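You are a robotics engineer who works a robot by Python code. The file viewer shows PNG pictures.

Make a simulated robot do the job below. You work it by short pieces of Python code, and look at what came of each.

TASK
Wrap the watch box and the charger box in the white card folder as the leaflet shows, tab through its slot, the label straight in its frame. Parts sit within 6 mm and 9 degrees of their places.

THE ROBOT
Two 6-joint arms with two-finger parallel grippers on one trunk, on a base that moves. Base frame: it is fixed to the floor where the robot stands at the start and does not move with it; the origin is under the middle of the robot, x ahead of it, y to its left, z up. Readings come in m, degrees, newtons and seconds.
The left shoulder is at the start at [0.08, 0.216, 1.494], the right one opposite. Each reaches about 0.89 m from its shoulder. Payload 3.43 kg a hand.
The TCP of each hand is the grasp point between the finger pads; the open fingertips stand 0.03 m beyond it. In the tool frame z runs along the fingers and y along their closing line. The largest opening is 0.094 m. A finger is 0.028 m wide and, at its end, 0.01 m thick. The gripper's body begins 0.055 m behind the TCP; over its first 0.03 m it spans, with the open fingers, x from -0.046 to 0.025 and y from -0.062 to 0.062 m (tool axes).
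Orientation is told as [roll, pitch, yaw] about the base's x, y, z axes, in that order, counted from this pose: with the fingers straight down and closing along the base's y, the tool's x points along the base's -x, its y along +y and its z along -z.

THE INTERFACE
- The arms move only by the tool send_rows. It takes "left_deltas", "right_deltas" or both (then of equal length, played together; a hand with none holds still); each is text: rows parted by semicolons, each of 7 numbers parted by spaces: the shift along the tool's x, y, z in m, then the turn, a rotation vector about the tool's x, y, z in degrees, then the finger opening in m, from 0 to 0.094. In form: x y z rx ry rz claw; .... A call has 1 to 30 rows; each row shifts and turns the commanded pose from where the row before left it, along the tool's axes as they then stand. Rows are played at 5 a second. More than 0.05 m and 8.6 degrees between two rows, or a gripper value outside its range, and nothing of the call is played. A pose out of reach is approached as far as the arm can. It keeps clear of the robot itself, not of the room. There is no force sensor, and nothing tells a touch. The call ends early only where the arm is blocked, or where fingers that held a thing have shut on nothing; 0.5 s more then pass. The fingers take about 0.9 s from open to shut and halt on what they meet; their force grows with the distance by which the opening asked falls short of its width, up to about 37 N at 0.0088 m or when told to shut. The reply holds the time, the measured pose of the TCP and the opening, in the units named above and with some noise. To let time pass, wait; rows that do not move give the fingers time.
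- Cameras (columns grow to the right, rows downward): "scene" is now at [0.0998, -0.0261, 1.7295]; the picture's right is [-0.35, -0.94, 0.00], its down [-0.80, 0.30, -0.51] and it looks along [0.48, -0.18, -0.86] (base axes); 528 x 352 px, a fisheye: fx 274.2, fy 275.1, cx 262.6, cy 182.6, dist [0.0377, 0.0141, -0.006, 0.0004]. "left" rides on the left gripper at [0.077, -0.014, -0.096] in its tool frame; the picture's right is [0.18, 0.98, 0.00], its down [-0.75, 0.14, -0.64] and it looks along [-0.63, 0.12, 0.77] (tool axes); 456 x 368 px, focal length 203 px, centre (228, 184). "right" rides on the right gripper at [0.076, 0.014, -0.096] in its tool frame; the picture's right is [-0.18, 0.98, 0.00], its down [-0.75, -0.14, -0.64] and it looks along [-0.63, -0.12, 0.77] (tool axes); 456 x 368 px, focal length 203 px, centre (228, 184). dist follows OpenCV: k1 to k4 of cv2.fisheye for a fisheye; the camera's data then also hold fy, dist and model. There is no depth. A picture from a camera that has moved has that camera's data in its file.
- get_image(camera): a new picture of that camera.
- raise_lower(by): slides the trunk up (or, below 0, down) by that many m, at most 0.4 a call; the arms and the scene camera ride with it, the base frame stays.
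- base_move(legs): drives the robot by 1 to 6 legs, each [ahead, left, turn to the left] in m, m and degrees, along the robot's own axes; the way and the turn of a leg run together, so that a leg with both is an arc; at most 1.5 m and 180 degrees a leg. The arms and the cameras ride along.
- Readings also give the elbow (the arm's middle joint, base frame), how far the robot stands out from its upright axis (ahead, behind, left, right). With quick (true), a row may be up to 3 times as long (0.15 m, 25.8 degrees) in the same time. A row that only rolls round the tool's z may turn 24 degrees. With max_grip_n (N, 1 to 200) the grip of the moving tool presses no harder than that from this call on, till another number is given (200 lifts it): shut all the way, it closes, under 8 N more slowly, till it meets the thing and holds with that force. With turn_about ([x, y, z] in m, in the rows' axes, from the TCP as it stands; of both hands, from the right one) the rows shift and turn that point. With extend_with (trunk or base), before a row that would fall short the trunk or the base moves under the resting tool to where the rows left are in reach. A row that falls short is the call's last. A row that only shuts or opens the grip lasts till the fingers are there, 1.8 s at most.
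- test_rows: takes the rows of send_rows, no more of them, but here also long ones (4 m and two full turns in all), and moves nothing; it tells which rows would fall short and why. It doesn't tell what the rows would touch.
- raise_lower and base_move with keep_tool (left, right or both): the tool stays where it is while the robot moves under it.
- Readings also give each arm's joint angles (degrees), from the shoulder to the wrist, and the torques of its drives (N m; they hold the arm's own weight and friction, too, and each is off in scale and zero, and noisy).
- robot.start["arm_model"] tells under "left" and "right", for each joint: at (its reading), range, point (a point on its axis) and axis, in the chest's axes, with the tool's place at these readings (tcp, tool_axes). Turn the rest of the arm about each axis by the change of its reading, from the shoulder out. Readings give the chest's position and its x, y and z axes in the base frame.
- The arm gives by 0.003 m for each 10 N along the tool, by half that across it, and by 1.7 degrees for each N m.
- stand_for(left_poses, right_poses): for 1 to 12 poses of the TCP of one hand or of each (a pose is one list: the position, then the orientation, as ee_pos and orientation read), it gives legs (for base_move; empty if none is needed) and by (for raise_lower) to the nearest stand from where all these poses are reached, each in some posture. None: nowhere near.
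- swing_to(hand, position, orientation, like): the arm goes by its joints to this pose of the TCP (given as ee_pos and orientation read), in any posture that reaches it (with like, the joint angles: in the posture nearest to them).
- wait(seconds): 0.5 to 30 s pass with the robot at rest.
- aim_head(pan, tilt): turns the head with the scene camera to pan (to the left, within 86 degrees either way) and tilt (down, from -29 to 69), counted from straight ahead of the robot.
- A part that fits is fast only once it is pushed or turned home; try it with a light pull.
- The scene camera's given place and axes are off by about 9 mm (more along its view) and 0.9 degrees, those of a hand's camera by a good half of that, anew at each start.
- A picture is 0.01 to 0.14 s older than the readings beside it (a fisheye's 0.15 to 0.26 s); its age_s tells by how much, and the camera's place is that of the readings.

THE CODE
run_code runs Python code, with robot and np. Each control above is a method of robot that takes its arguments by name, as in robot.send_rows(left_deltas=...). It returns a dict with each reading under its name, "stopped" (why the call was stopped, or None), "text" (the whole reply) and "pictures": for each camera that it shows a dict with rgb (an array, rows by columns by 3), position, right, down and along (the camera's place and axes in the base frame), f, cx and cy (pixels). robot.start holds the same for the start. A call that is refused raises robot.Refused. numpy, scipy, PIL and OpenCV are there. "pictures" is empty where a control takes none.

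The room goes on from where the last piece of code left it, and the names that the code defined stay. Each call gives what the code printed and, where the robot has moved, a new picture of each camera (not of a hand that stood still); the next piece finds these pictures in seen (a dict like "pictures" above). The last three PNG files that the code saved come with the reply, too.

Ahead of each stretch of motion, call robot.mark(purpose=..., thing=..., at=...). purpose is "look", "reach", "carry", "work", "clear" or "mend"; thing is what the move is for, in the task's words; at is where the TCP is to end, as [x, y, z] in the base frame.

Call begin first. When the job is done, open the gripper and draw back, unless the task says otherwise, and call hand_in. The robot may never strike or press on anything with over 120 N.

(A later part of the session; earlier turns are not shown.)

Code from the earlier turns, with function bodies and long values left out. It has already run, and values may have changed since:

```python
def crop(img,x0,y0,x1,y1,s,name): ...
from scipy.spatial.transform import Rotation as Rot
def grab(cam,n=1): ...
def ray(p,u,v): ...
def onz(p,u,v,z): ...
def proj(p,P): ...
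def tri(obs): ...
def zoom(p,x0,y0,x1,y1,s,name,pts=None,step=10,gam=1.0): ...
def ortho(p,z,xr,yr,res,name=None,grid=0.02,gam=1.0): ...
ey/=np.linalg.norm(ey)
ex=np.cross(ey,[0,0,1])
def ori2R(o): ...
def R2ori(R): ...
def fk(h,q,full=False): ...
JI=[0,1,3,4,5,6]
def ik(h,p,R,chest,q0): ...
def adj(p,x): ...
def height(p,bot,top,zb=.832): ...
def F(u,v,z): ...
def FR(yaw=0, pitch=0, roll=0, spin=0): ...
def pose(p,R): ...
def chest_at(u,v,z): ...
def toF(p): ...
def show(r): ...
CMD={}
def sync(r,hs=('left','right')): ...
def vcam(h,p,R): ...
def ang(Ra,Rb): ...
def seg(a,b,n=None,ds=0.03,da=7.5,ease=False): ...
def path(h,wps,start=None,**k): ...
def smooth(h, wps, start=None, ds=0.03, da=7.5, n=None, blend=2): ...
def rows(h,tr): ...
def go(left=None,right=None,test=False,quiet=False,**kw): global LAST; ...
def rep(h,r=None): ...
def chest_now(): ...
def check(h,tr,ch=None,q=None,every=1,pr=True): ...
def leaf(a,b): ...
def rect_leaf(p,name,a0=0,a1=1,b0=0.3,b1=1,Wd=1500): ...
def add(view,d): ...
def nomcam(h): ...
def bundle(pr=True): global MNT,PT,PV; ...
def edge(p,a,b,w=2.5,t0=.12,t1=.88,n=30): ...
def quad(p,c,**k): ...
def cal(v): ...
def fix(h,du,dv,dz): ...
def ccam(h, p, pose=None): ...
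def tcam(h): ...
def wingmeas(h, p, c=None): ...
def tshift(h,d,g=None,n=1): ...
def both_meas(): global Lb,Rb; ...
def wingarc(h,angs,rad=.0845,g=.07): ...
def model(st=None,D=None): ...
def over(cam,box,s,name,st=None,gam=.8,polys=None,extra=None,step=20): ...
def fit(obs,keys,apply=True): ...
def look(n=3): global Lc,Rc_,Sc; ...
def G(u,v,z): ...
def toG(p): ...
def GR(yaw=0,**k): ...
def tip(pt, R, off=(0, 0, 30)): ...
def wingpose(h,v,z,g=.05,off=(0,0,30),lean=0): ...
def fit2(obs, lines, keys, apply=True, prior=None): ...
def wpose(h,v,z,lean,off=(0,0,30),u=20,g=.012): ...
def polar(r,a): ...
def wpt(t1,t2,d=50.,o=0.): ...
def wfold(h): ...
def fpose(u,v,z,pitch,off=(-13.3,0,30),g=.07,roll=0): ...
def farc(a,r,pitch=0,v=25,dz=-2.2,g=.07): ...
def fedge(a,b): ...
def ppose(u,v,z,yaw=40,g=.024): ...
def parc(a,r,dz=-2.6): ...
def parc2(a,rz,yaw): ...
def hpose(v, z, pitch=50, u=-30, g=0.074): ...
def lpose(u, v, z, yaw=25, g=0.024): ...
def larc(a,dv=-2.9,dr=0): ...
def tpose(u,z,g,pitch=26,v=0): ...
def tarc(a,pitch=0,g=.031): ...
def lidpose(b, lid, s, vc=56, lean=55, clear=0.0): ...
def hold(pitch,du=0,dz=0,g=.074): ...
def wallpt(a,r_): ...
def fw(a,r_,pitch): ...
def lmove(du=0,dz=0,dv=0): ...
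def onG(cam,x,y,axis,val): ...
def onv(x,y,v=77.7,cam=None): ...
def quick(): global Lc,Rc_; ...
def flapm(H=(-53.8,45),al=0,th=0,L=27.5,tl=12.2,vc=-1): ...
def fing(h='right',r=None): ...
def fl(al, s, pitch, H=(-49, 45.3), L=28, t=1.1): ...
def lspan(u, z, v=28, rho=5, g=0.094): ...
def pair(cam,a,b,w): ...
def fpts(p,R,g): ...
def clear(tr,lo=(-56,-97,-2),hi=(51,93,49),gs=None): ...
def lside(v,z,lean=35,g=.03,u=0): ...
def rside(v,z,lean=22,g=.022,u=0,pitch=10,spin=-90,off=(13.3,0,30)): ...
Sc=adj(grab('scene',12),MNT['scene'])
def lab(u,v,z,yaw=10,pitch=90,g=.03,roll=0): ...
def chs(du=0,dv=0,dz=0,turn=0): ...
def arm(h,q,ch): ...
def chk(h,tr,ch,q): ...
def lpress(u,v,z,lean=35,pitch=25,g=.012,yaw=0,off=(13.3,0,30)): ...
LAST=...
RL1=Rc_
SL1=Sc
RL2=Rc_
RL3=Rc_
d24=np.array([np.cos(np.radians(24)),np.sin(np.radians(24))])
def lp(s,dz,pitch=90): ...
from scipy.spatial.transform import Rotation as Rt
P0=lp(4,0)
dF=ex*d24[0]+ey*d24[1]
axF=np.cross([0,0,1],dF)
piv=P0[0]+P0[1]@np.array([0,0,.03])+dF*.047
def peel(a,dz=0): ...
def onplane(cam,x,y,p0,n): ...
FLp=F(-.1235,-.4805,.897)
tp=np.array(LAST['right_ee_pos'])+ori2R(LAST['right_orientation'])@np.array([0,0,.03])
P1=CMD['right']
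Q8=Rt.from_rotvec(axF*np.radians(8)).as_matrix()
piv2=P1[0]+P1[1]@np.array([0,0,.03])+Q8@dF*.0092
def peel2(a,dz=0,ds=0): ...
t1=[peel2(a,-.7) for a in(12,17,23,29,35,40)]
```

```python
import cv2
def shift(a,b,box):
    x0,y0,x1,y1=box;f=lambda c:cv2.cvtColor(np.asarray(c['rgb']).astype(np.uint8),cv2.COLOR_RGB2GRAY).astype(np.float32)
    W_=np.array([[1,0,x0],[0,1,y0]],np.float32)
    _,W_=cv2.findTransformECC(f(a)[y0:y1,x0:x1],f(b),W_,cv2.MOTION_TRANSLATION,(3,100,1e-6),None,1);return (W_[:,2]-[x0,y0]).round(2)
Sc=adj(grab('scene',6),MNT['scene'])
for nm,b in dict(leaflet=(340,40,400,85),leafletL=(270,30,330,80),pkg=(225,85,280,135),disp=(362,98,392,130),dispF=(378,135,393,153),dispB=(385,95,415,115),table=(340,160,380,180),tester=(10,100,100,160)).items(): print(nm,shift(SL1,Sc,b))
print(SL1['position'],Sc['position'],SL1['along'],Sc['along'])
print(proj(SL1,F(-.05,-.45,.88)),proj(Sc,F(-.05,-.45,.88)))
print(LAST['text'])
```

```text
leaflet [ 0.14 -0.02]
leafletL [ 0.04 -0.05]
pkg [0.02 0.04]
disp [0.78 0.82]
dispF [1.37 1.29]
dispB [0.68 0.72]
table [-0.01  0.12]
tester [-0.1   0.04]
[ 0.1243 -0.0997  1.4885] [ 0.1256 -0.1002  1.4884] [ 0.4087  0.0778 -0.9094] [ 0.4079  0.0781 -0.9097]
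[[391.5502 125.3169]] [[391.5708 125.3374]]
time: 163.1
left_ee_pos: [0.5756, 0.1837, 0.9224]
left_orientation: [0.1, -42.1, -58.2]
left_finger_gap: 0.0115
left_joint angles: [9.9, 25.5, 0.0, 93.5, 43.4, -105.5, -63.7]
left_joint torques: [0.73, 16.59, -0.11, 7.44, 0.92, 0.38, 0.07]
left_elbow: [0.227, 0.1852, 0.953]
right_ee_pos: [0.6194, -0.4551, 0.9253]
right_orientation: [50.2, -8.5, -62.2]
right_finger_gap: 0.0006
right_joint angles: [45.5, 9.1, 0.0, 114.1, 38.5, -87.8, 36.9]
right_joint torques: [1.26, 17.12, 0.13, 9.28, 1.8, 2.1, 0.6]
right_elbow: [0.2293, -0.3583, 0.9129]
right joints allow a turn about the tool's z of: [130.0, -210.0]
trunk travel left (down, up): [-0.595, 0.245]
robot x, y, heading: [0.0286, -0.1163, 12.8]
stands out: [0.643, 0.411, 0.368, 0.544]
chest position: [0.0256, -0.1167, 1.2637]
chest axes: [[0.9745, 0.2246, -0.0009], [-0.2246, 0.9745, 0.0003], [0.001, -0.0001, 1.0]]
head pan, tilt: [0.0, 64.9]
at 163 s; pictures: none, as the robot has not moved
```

```python
def wrench(h,q,dt,off=.039):
    q=np.array(q,float);cp,cR=chest_now();p0,R0=fk(h,q);p0=p0+R0@[0,0,off];J=[]
    for i in JI:
        qq=q.copy();qq[i]+=.01;p1,R1=fk(h,qq);p1=p1+R1@[0,0,off]
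        J.append(np.r_[cR@(p1-p0),cR@Rot.from_matrix(R1@R0.T).as_rotvec()]/np.radians(.01))
    J=np.array(J);sg=np.array([.5,1.2,.6,.2,.2,.06])
    A=np.r_[J/sg[:,None],np.c_[np.zeros((3,3)),np.eye(3)/.3]];w=np.linalg.lstsq(A,np.r_[np.array(dt)/sg,0,0,0],rcond=None)[0]
    B=np.array([dF,axF,[0,0,1]]);return (B@w[:3]).round(1),(B@w[3:]).round(2)
print(wrench('right',[54.4,1.2,0,94.8,86.9,-66.6,6.7],np.array([5.74,12.35,9.12,2.88,.44,.22])-[.5,10,7.05,1.17,.1,.15]))
print(wrench('right',[53.6,1.7,0,100.9,75.4,-68.5,15.3],np.array([.92,15.13,9.84,3.31,1.11,.36])-[.5,10.2,7,1.13,.25,.14]))
print(wrench('right',LAST['right_joint angles'],[.76,5.1,3.3,1.05,1.55,.5]))
```

```text
(array([-14.3,   1.9,   6.8]), array([ 0.05, -0.15,  0.1 ]))
(array([ 0.1, -1.2,  8.7]), array([ 0.19, -0.22,  0.05]))
(array([ 0.1, -1.5,  9.3]), array([ 0.38, -0.11, -0.27]))
at 163 s; pictures: none, as the robot has not moved
```

```python
t1=[peel2(45,-.7),peel2(51,-.7),peel2(57,-.7,-.5),peel2(62,-.5,-1.5),peel2(65,0,-2.5)]
print(check('right',t1));go(None,t1,test=True)
go(None,t1)
look(2)
zoom(Rc_,160,30,330,200,6,'r.png',gam=.8,step=10)
zoom(Sc,360,80,460,170,10,'s.png',gam=.8,step=5)
```

```text
right n 5 maxerr 0.0 at 4 min [  35.   11.    0.  112.   15. -107.   39.] max [ 44.  19.   0. 114.  34. -92.  41.] step 6.0
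[  35.3042   19.4272    0.      112.4094   15.149  -107.467    41.1031]
every row is in reach
t 164.5 rows 5
right F [-0.1072 -0.5094  0.9331] err mm [-0.6  0.6 -3.4] ang 0.72 gap 0.0006 q [35.1, 18.9, 0.0, 112.6, 14.6, -107.2, 40.5] tq [1.83, 20.65, 0.16, 8.93, 0.31, 1.18, 0.52]
at 164 s; pictures: scene, right, r.png, s.png
```

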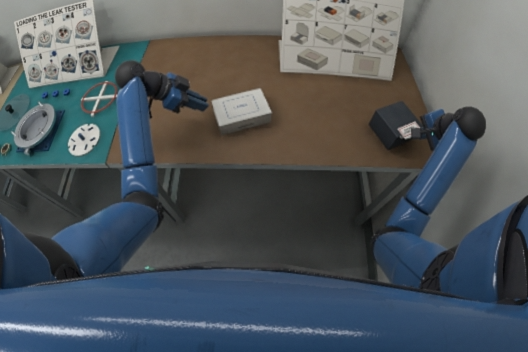

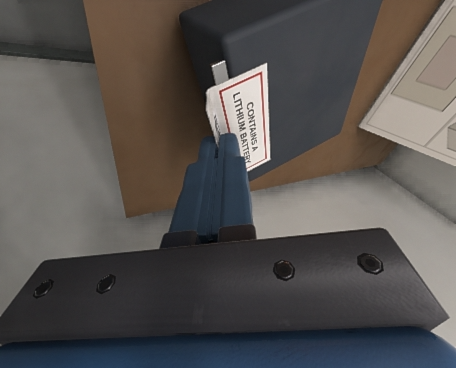

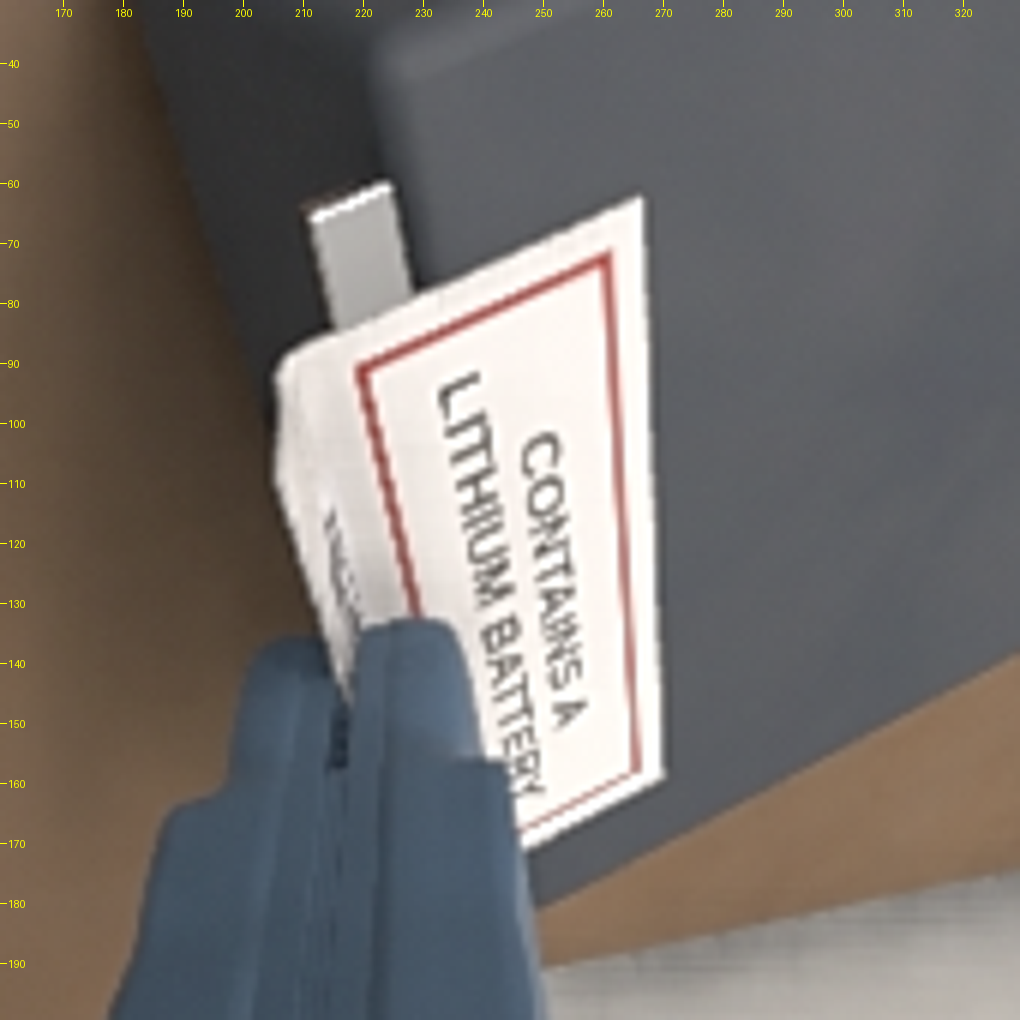

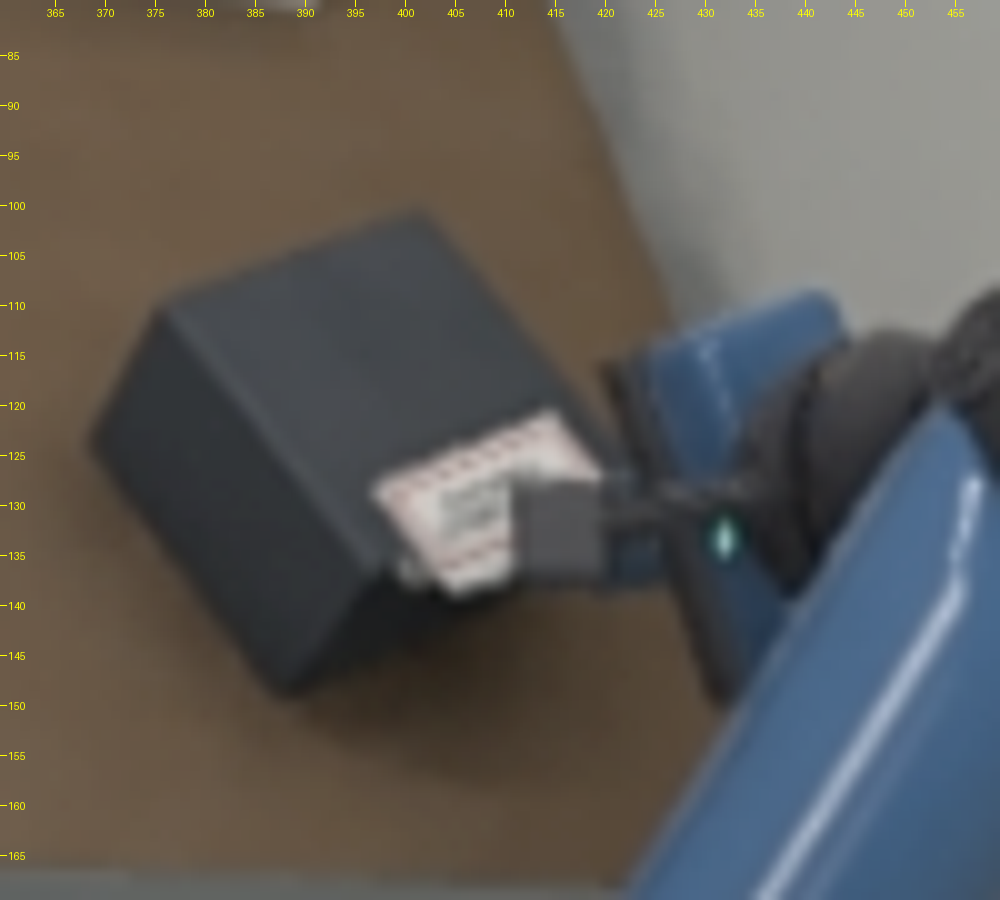

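```python
RL5=Rc_
FREE65=np.array([.5,14.6,5.6,.3,.55,.1])
def wr65(): return wrench('right',LAST['right_joint angles'],np.array(LAST['right_joint torques'])[JI]-FREE65)
print(wr65())
robot.mark(purpose='work',thing='label, peeled off its dispenser',at=[float(x) for x in peel2(65,30,20)[0]])
go(None,[peel2(66,.3,0),peel2(67,.8,2.5),peel2(68,1.5,5)])
print(wr65())
look(2)
zoom(Rc_,160,30,330,200,6,'r.png',gam=.8,step=10)
zoom(Sc,360,80,460,170,10,'s.png',gam=.8,step=5)
for nm,b in dict(leaflet=(340,40,400,85),disp=(362,98,392,130),dispF=(378,135,393,153),dispB=(385,95,415,115)).items(): print(nm,shift(SL1,Sc,b))
```

```text
(array([-2.4,  0.1, 10.9]), array([ 0.27, -0.04, -0.32]))
t 165.5 rows 3
right F [-0.1029 -0.5072  0.9371] err mm [-4.8 -1.1 -1.7] ang 0.84 gap 0.0006 q [33.0, 20.7, 0.0, 111.5, 11.3, -109.3, 40.7] tq [0.44, 21.76, 0.19, 6.94, 0.82, 2.16, 0.55]
(array([ 4.6, -3.9,  6.1]), array([ 0.41, -0.08, -0.3 ]))
leaflet [-0.28 -0.07]
disp [0.34 0.06]
dispF [0.65 0.48]
dispB [0.17 0.15]
at 165 s; pictures: scene, right, r.png, s.png
```

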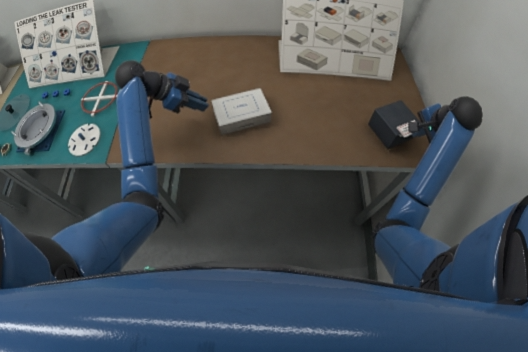

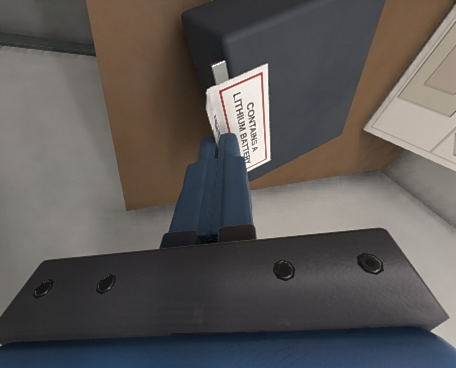

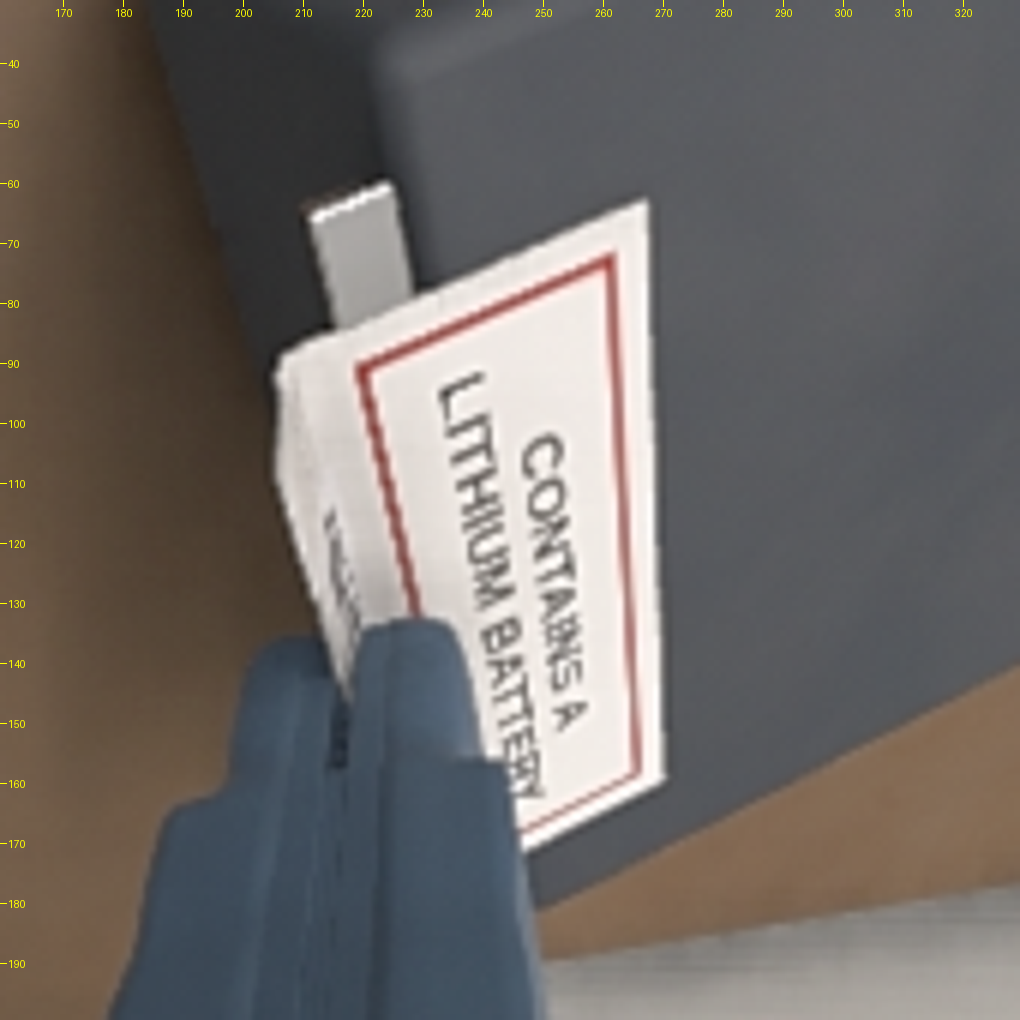

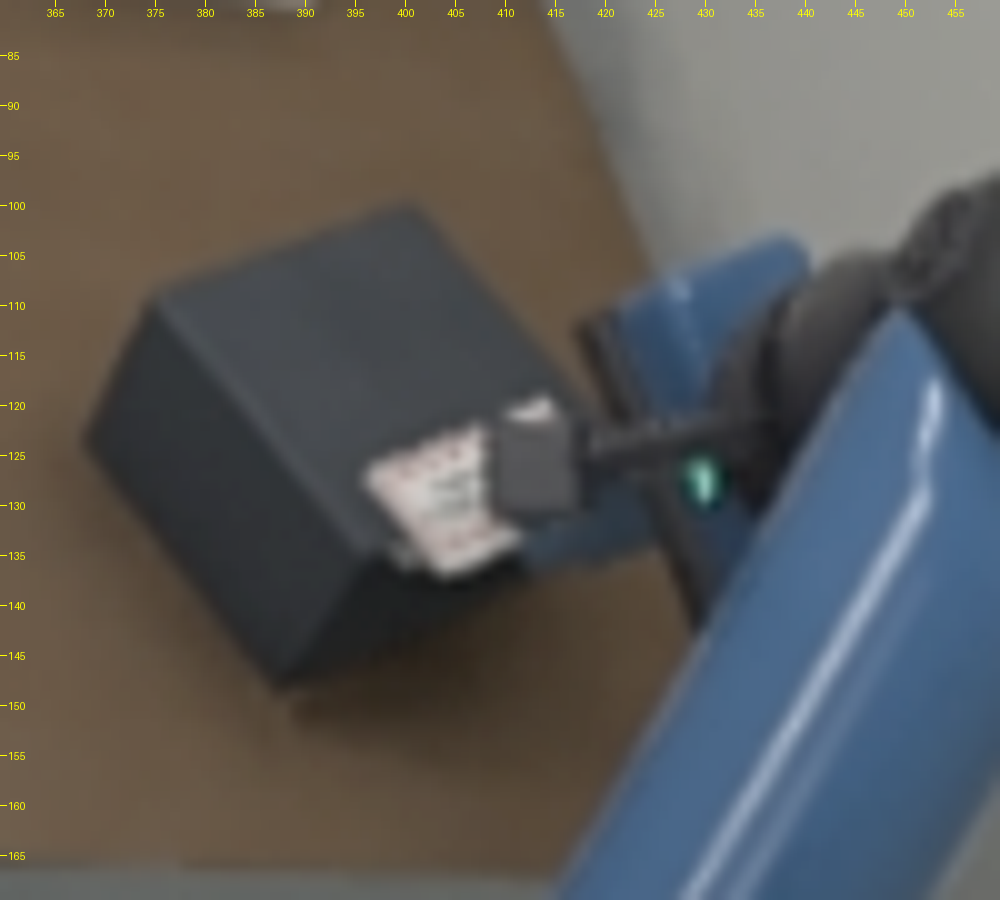

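```python
K0=F(-.0895,-.5085,.8955)   # the label's bend with the dispenser at rest
def lhold(s,t,z,head=-62,lean=58,g=.012):
    R=FR(yaw=head+90,spin=-90,roll=-lean);return (tip(K0+(dF*s+axF*t+np.array([0,0,z]))/1000,R,(13.3,0,30)),R,g)
for head,lean in((-66,50),(-66,58),(-58,58),(-52,62),(-66,65),(-58,65)):
    for t in(15,30):
        q,e=ik('left',*lhold(60,t,-8,head,lean)[:2],chest_now(),LAST['left_joint angles']);print(head,lean,t,q.round(),round(e,1),arm('left',q,chest_now())[:2])
```

```text
-66 50 15 [-48.  60.   0.  24.  23. -38. -30.] 0.0 [array([-0.319, -0.082,  1.118]), array([-0.111, -0.314,  1.049])]
-66 50 30 [-48.  53.   0.  38.  20. -45. -27.] 0.0 [array([-0.332, -0.065,  1.078]), array([-0.117, -0.3  ,  1.049])]
-66 58 15 [-47.  53.   0.  35.  29. -34. -34.] 0.0 [array([-0.333, -0.062,  1.074]), array([-0.119, -0.295,  1.023])]
-66 58 30 [-47.  48.   0.  44.  26. -39. -31.] 0.0 [array([-0.343, -0.048,  1.048]), array([-0.125, -0.281,  1.023])]
-58 58 15 [-50.  50.   0.  40.  13. -33. -15.] 0.0 [array([-0.348, -0.065,  1.061]), array([-0.143, -0.307,  1.023])]
-58 58 30 [-49.  46.   0.  48.  12. -37. -14.] 0.0 [array([-0.357, -0.051,  1.039]), array([-0.149, -0.294,  1.023])]
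-52 62 15 [-52.  47.   0.  43.   1. -28.  -1.] 0.0 [array([-0.362, -0.063,  1.046]), array([-0.165, -0.312,  1.01 ])]
-52 62 30 [-51.  43.   0.  50.   1. -32.  -1.] 0.0 [array([-0.371, -0.049,  1.026]), array([-0.171, -0.298,  1.01 ])]
-66 65 15 [-47.  49.   0.  38.  38. -29. -43.] 0.0 [array([-0.34 , -0.051,  1.053]), array([-0.125, -0.281,  0.999])]
-66 65 30 [-46.  44.   0.  47.  35. -32. -39.] 0.0 [array([-0.35 , -0.037,  1.031]), array([-0.131, -0.267,  0.999])]
-58 65 15 [-50.  46.   0.  43.  18. -25. -20.] 0.0 [array([-0.356, -0.053,  1.042]), array([-0.151, -0.295,  0.999])]
-58 65 30 [-49.  42.   0.  50.  17. -29. -19.] 0.0 [array([-0.365, -0.04 ,  1.022]), array([-0.157, -0.281,  0.999])]
at 165 s; pictures: none, as the robot has not moved
```

```python
p,R,_=CMD['left']
H1=lhold(62,22,14,-66,55)
TL=smooth('left',[(p+np.array([0,0,.03])-ey*.07,R,.012),lhold(50,90,40,-67,53),H1],ds=.042,blend=2)
TR=path('right',[peel2(65,-4,-.5)+(dict(n=4,ease=True),)])
check('left',TL)
res=robot.test_rows(left_deltas=rows('left',TL+[lhold(62,22,-12,-66,55)]))['text'];print(res)
if 'every row' in res:
    robot.mark(purpose='reach',thing='label dispenser, to hold it down',at=[float(x) for x in lhold(62,22,0,-66,55)[0]])
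    go(TL,TR);print(wr65())
    look(2)
    zoom(Lc,80,40,380,240,4,'l.png',gam=.7,step=20)
    zoom(Sc,190,60,460,180,5,'s.png',gam=.8,step=10)
```

```text
left n 16 maxerr 0.0 at 3 min [ -47.   24.    0.   42.   20. -105.  -61.] max [  8.  52.   0. 100.  43. -43. -23.] step 15.0
every row is in reach
t 169.2 rows 16
left F [-0.0499 -0.4463  0.9396] err mm [-1.2  1.4  2. ] ang 0.33 gap 0.0115 q [-47.3, 51.0, 0.0, 44.3, 22.4, -43.9, -27.7] tq [0.36, 23.75, -0.19, 9.08, 0.45, 0.99, 0.12]
right F [-0.1084 -0.5087  0.9315] err mm [-3.6  0.4 -1. ] ang 0.85 gap 0.0006 q [34.9, 18.8, 0.0, 112.4, 14.3, -106.9, 40.5] tq [0.97, 19.97, 0.27, 7.57, 0.42, 1.8, 0.49]
(array([ 1.8, -2.8,  6.5]), array([ 0.24, -0.04, -0.3 ]))
at 169 s; pictures: scene, right, left, l.png, s.png
```

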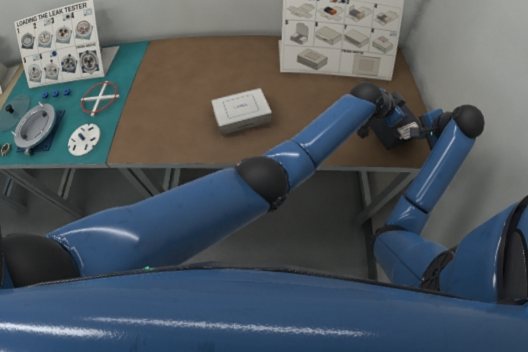

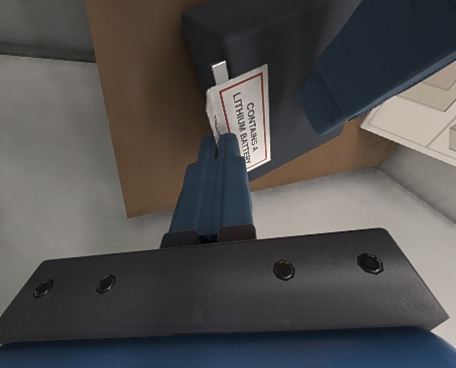

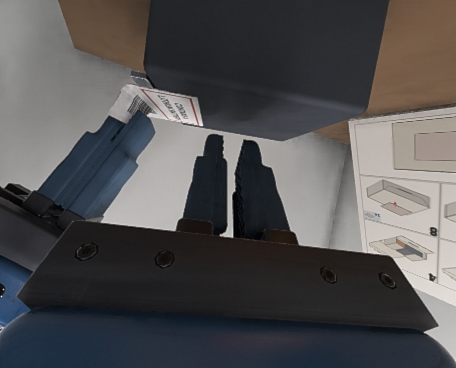

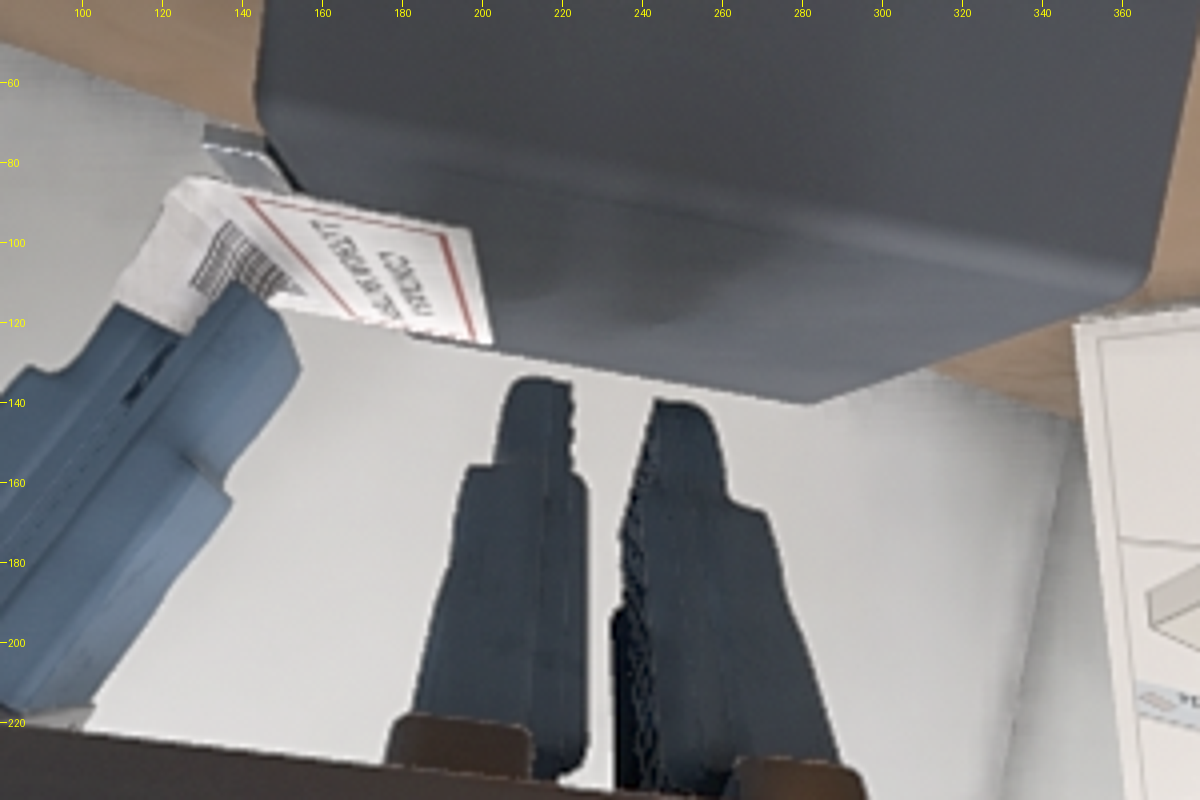

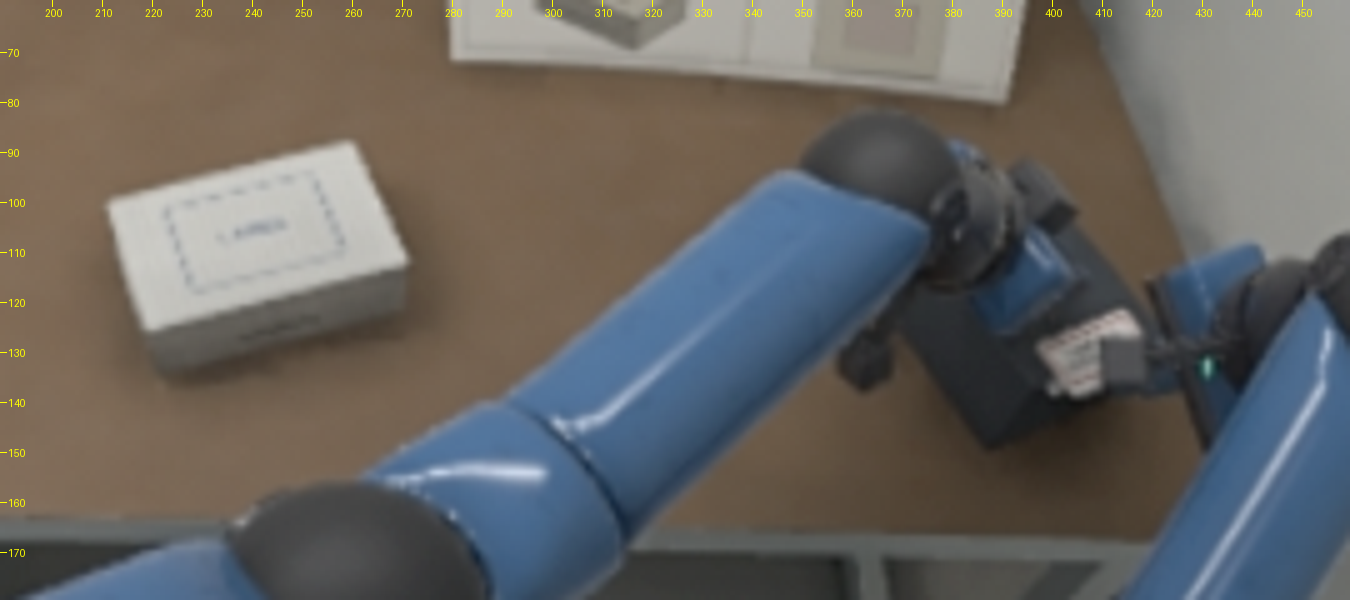

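```python
FREEL=np.array([.36,23.75,9.08,.45,.99,.12])
def wrL(): return wrench('left',LAST['left_joint angles'],np.array(LAST['left_joint torques'])[JI]-FREEL,off=.03)
robot.mark(purpose='work',thing='label dispenser, held down',at=[float(x) for x in lhold(65,22,-3,-66,55)[0]])
go([lhold(65,22,z,-66,55) for z in(8,1,-4,-8,-11)]);rep('right');print(wrL(),wr65())
quick()
zoom(Lc,80,40,380,240,4,'l.png',gam=.7,step=20)
```

```text
t 170.3 rows 5
left F [-0.0467 -0.4469  0.9237] err mm [-0.8 -0.4 11.1] ang 1.03 gap 0.0115 q [-47.0, 51.9, 0.0, 39.1, 25.1, -39.3, -31.1] tq [1.36, 14.18, -0.16, 3.43, -0.32, -0.9, -0.02]
right F [-0.1069 -0.5082  0.9302] err mm [-2.1  1.  -2.3] ang 0.88 gap 0.0006 q [34.8, 18.7, 0.0, 112.2, 14.2, -106.7, 40.4] tq [1.79, 21.47, 0.2, 8.24, 0.51, 1.55, 0.64]
(array([  0.8,   2.2, -10.7]), array([-0.1 , -0.06, -0.14])) (array([-0.4, -1.7,  9.6]), array([ 0.42, -0.13, -0.36]))
at 170 s; pictures: scene, left, l.png
```

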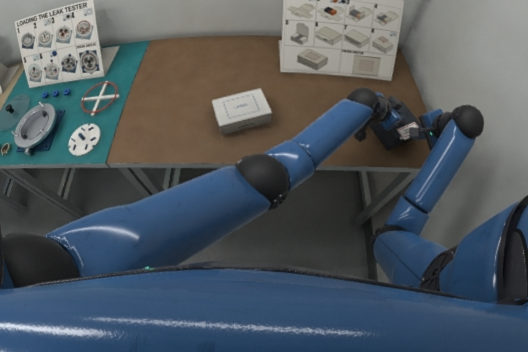

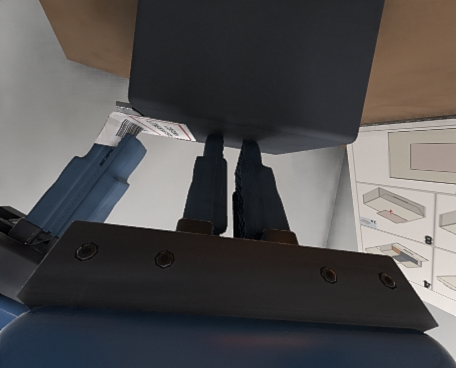

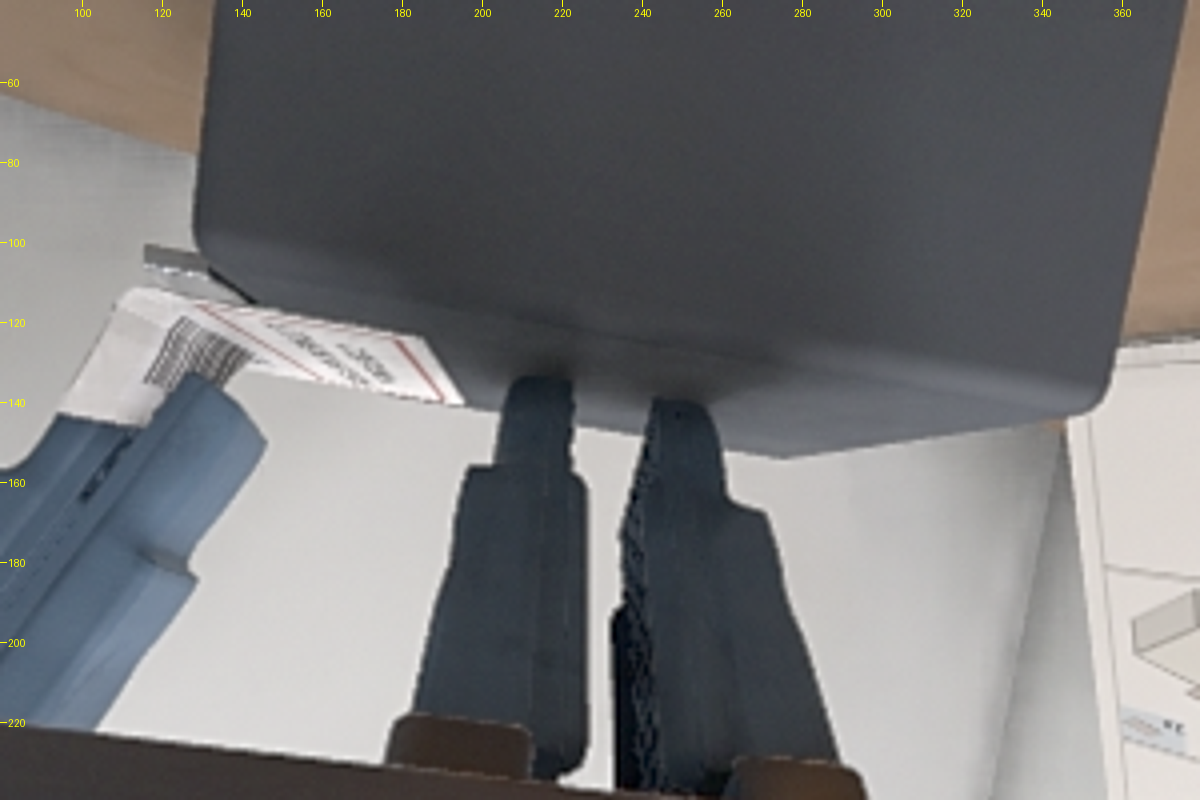

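```python
robot.mark(purpose='work',thing='label, peeled off its dispenser',at=[float(x) for x in peel2(65,15,-8)[0]])
go([lhold(65,22,z,-66,55) for z in(-15,-18,-20,-21)],[peel2(65,-3,-1.5),peel2(65,-1.5,-2.5),peel2(65,0,-3.3),peel2(65,1.5,-4)]);print(wrL(),wr65())
quick()
zoom(Lc,60,70,280,200,5,'l.png',gam=.7,step=20)
zoom(Rc_,160,30,330,200,5,'r.png',gam=.8,step=10)
```

```text
t 171.3 rows 4
left F [-0.0449 -0.4465  0.9224] err mm [ 1.1  0.  19.8] ang 2.33 gap 0.0115 q [-46.9, 51.8, 0.0, 38.4, 26.6, -37.5, -32.4] tq [1.22, 2.21, -0.03, -4.4, -1.28, -3.23, -0.09]
right F [-0.1069 -0.5084  0.9302] err mm [ 1.1  2.2 -7.8] ang 0.82 gap 0.0006 q [35.1, 18.7, 0.0, 112.3, 14.6, -106.8, 40.3] tq [3.59, 24.17, -0.07, 11.5, 0.03, 1.44, 0.56]
(array([  1.3,  -0.5, -26.9]), array([-0.12, -0.09, -0.21])) (array([-6.4, -0. , 18.7]), array([ 0.33, -0.08, -0.33]))
at 171 s; pictures: scene, l.png, r.png
```

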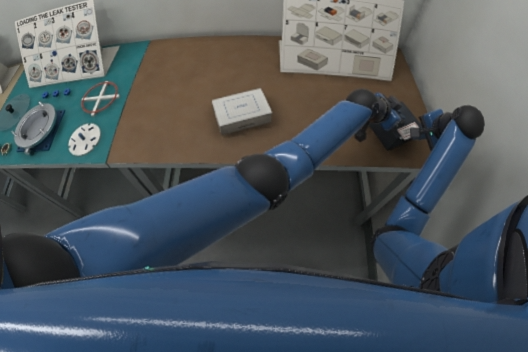

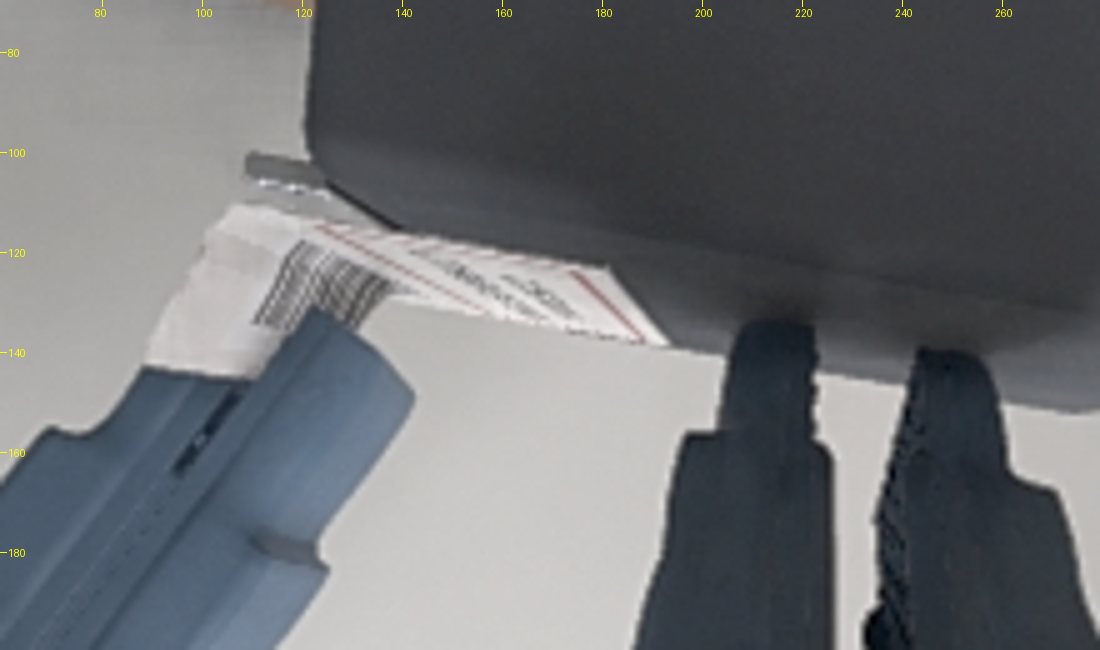

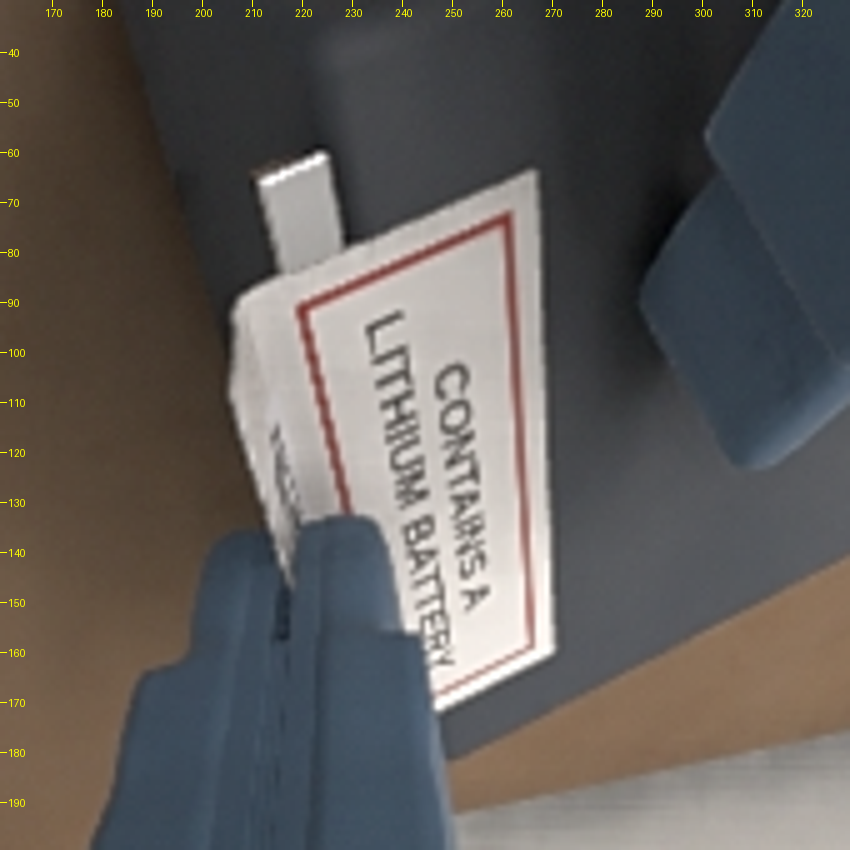

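```python
go([lhold(65,22,z,-66,55) for z in(-23,-25,-26)],[peel2(65,3,-4.7),peel2(65,4.5,-5.4),peel2(65,6,-6)]);print(wrL(),wr65())
look(2)
zoom(Lc,60,70,280,200,5,'l.png',gam=.7,step=20)
zoom(Rc_,160,30,330,200,5,'r.png',gam=.8,step=10)
```

```text
t 172.2 rows 3
left F [-0.0406 -0.4481  0.9226] err mm [ 5.3 -1.6 25. ] ang 3.02 gap 0.0115 q [-46.9, 52.2, 0.0, 37.4, 27.4, -36.3, -33.3] tq [0.49, -3.71, -0.26, -8.01, -1.67, -4.43, -0.07]
right F [-0.107  -0.5084  0.9302] err mm [  2.8   3.  -12.3] ang 0.81 gap 0.0006 q [35.2, 18.7, 0.0, 112.4, 14.9, -106.9, 40.3] tq [4.88, 27.03, 0.18, 15.29, 0.13, 1.14, 0.39]
(array([  0.6,  -1.7, -34.3]), array([-0.1 , -0.09, -0.17])) (array([-12.6,   3.6,  29.5]), array([ 0.26, -0.1 , -0.17]))
at 172 s; pictures: scene, l.png, r.png
```

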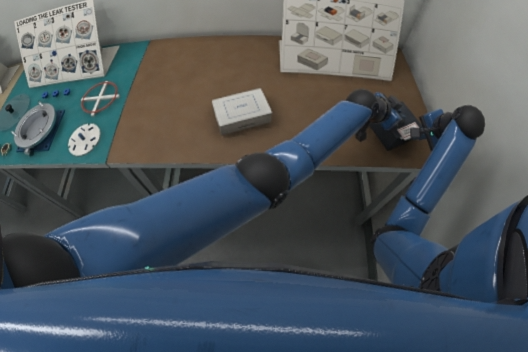

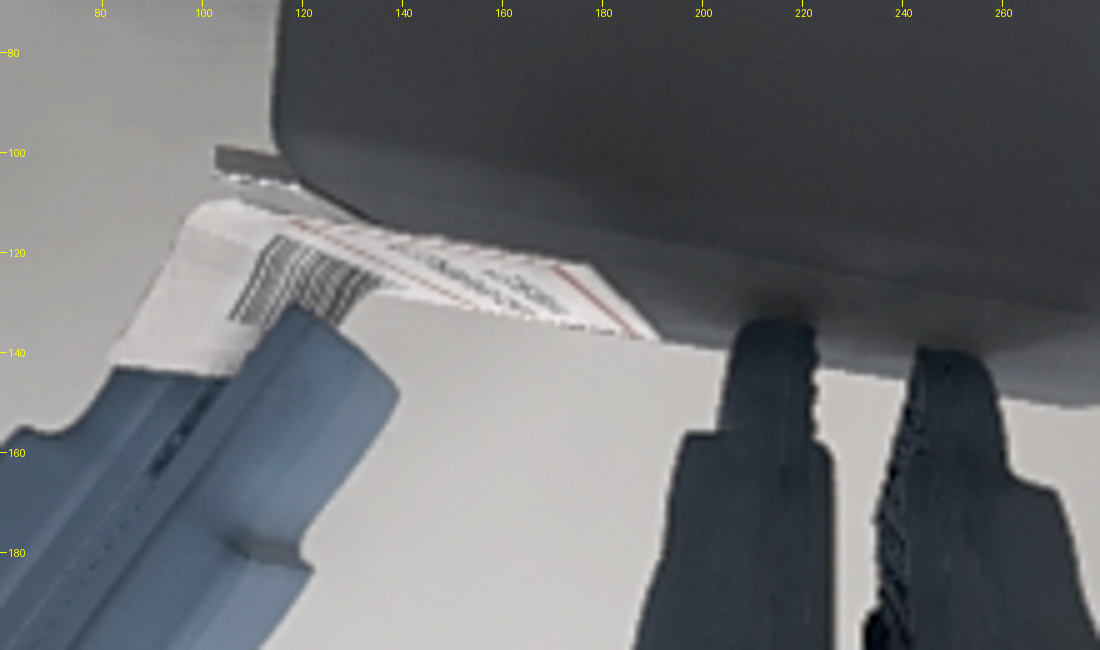

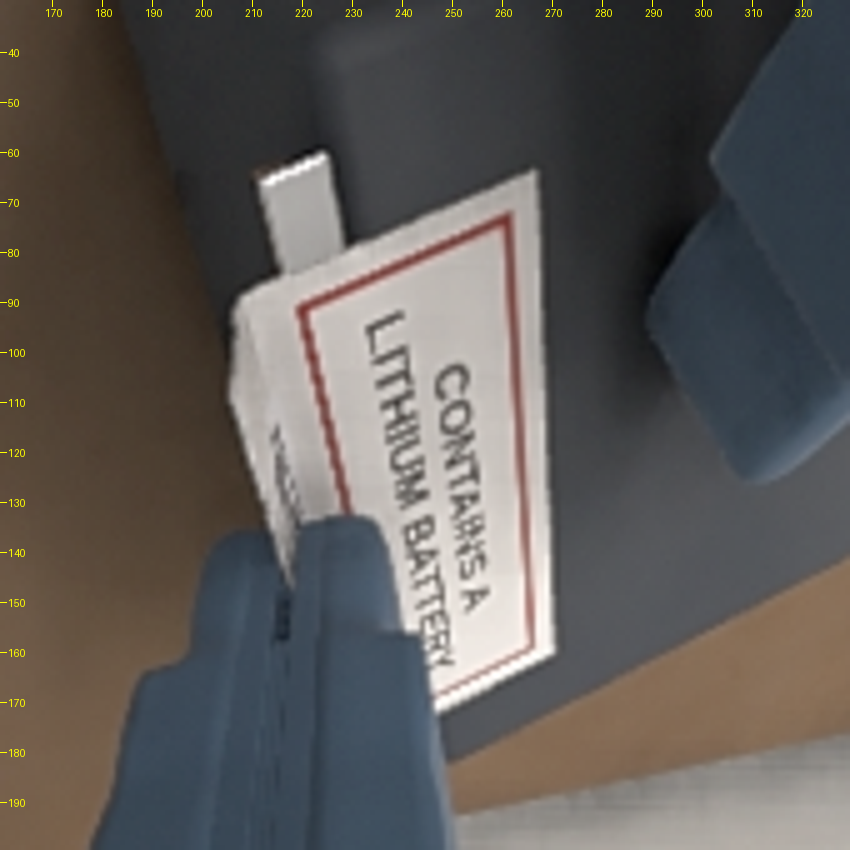

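```python
robot.mark(purpose='mend',thing='label, to grip it deeper',at=[float(x) for x in peel2(0,-6.5,-.6)[0]])
TR=[peel2(65,0,-3.5),peel2(64,-6,-.8)]+[peel2(a,-6.6,-.6) for a in(59,51.5,44,36.5,29,21.5,14,7,2,0)]
TL=[lhold(65,22,z,-66,55) for z in(-24,-18,-13,-11)]
go(TL,TR)
FREE0=np.array([.5,10,7.05,1.17,.1,.15])
def wr0(): return wrench('right',LAST['right_joint angles'],np.array(LAST['right_joint torques'])[JI]-FREE0)
print(wrL(),wr0())
look(2)
zoom(Lc,20,50,240,180,5,'l.png',gam=.7,step=20)
zoom(Rc_,160,30,330,200,5,'r.png',gam=.8,step=10)
```

```text
t 175.0 rows 12
left F [-0.0471 -0.4458  0.923 ] err mm [-1.1  0.7 10.4] ang 1.21 gap 0.0115 q [-47.0, 51.7, 0.0, 39.3, 25.1, -39.2, -31.0] tq [0.55, 15.23, -0.28, 3.06, -0.22, -0.84, -0.05]
right F [-0.129  -0.5182  0.8953] err mm [-3.8  0.1  0.3] ang 0.21 gap 0.0006 q [54.3, 1.4, 0.0, 93.9, 87.7, -66.6, 5.7] tq [-0.05, 12.27, 0.31, 7.89, 1.72, 0.06, 0.17]
(array([  0.5,  -0.8, -11.7]), array([-0.04, -0.05, -0.19])) (array([ 1.7, -0.5,  2.5]), array([0.02, 0.01, 0.08]))
at 175 s; pictures: scene, right, left, l.png, r.png
```

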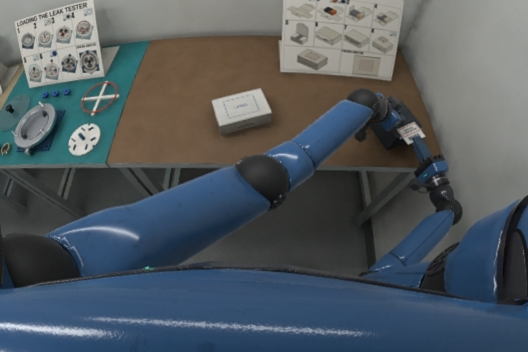

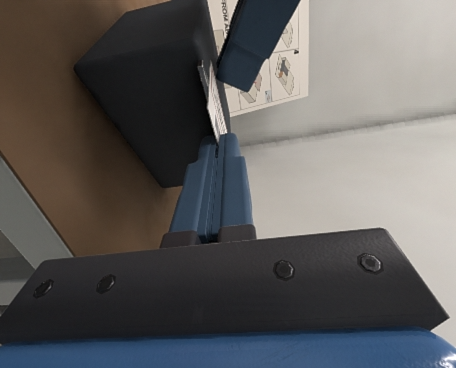

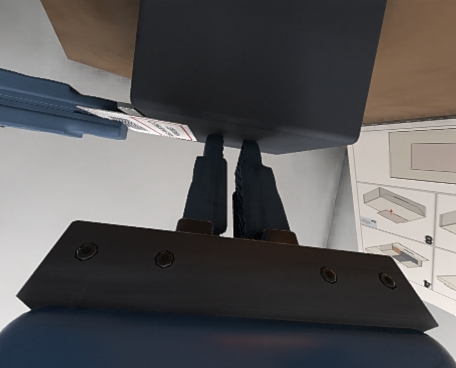

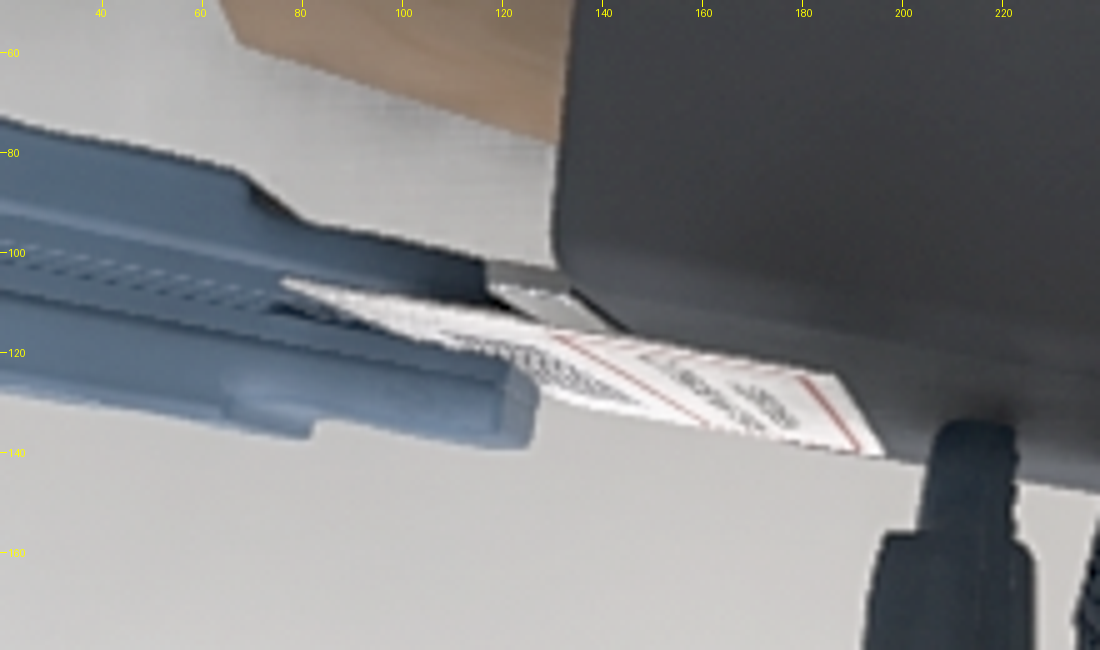

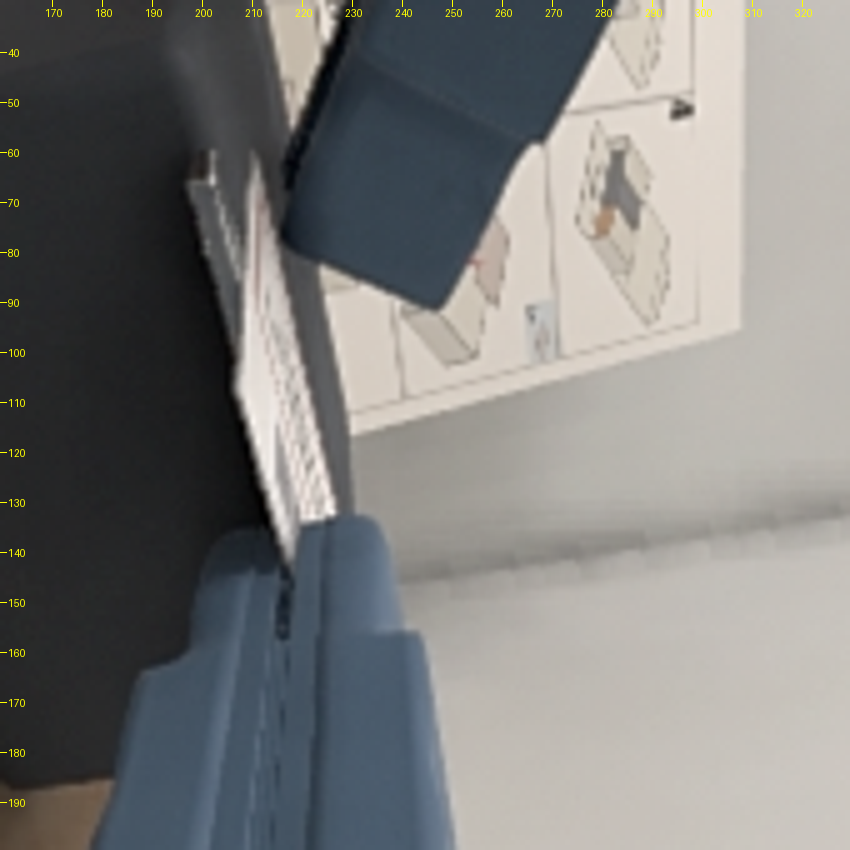

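```python
robot.mark(purpose='work',thing='label, drawn off its dispenser',at=[float(x) for x in peel2(0,-7.5,-12)[0]])
go(None,[peel2(0,-7.6,-3),peel2(0,-7.8,-7),peel2(0,-8,-11)])
print(wrL(),wr0())
quick()
zoom(Lc,20,50,240,180,5,'l.png',gam=.7,step=20)
```

```text
t 175.8 rows 3
right F [-0.129  -0.5182  0.8953] err mm [5.7 4.3 1.7] ang 0.21 gap 0.0006 q [54.8, 1.3, 0.0, 94.1, 87.8, -67.0, 5.7] tq [6.24, 6.75, 0.13, 6.68, 1.24, -0.18, 0.02]
(array([  0. ,   2. , -11.8]), array([-0.03, -0.07, -0.02])) (array([-17.9,   5. ,  -0.4]), array([-0.14, -0.08, -0.01]))
at 176 s; pictures: scene, l.png
```

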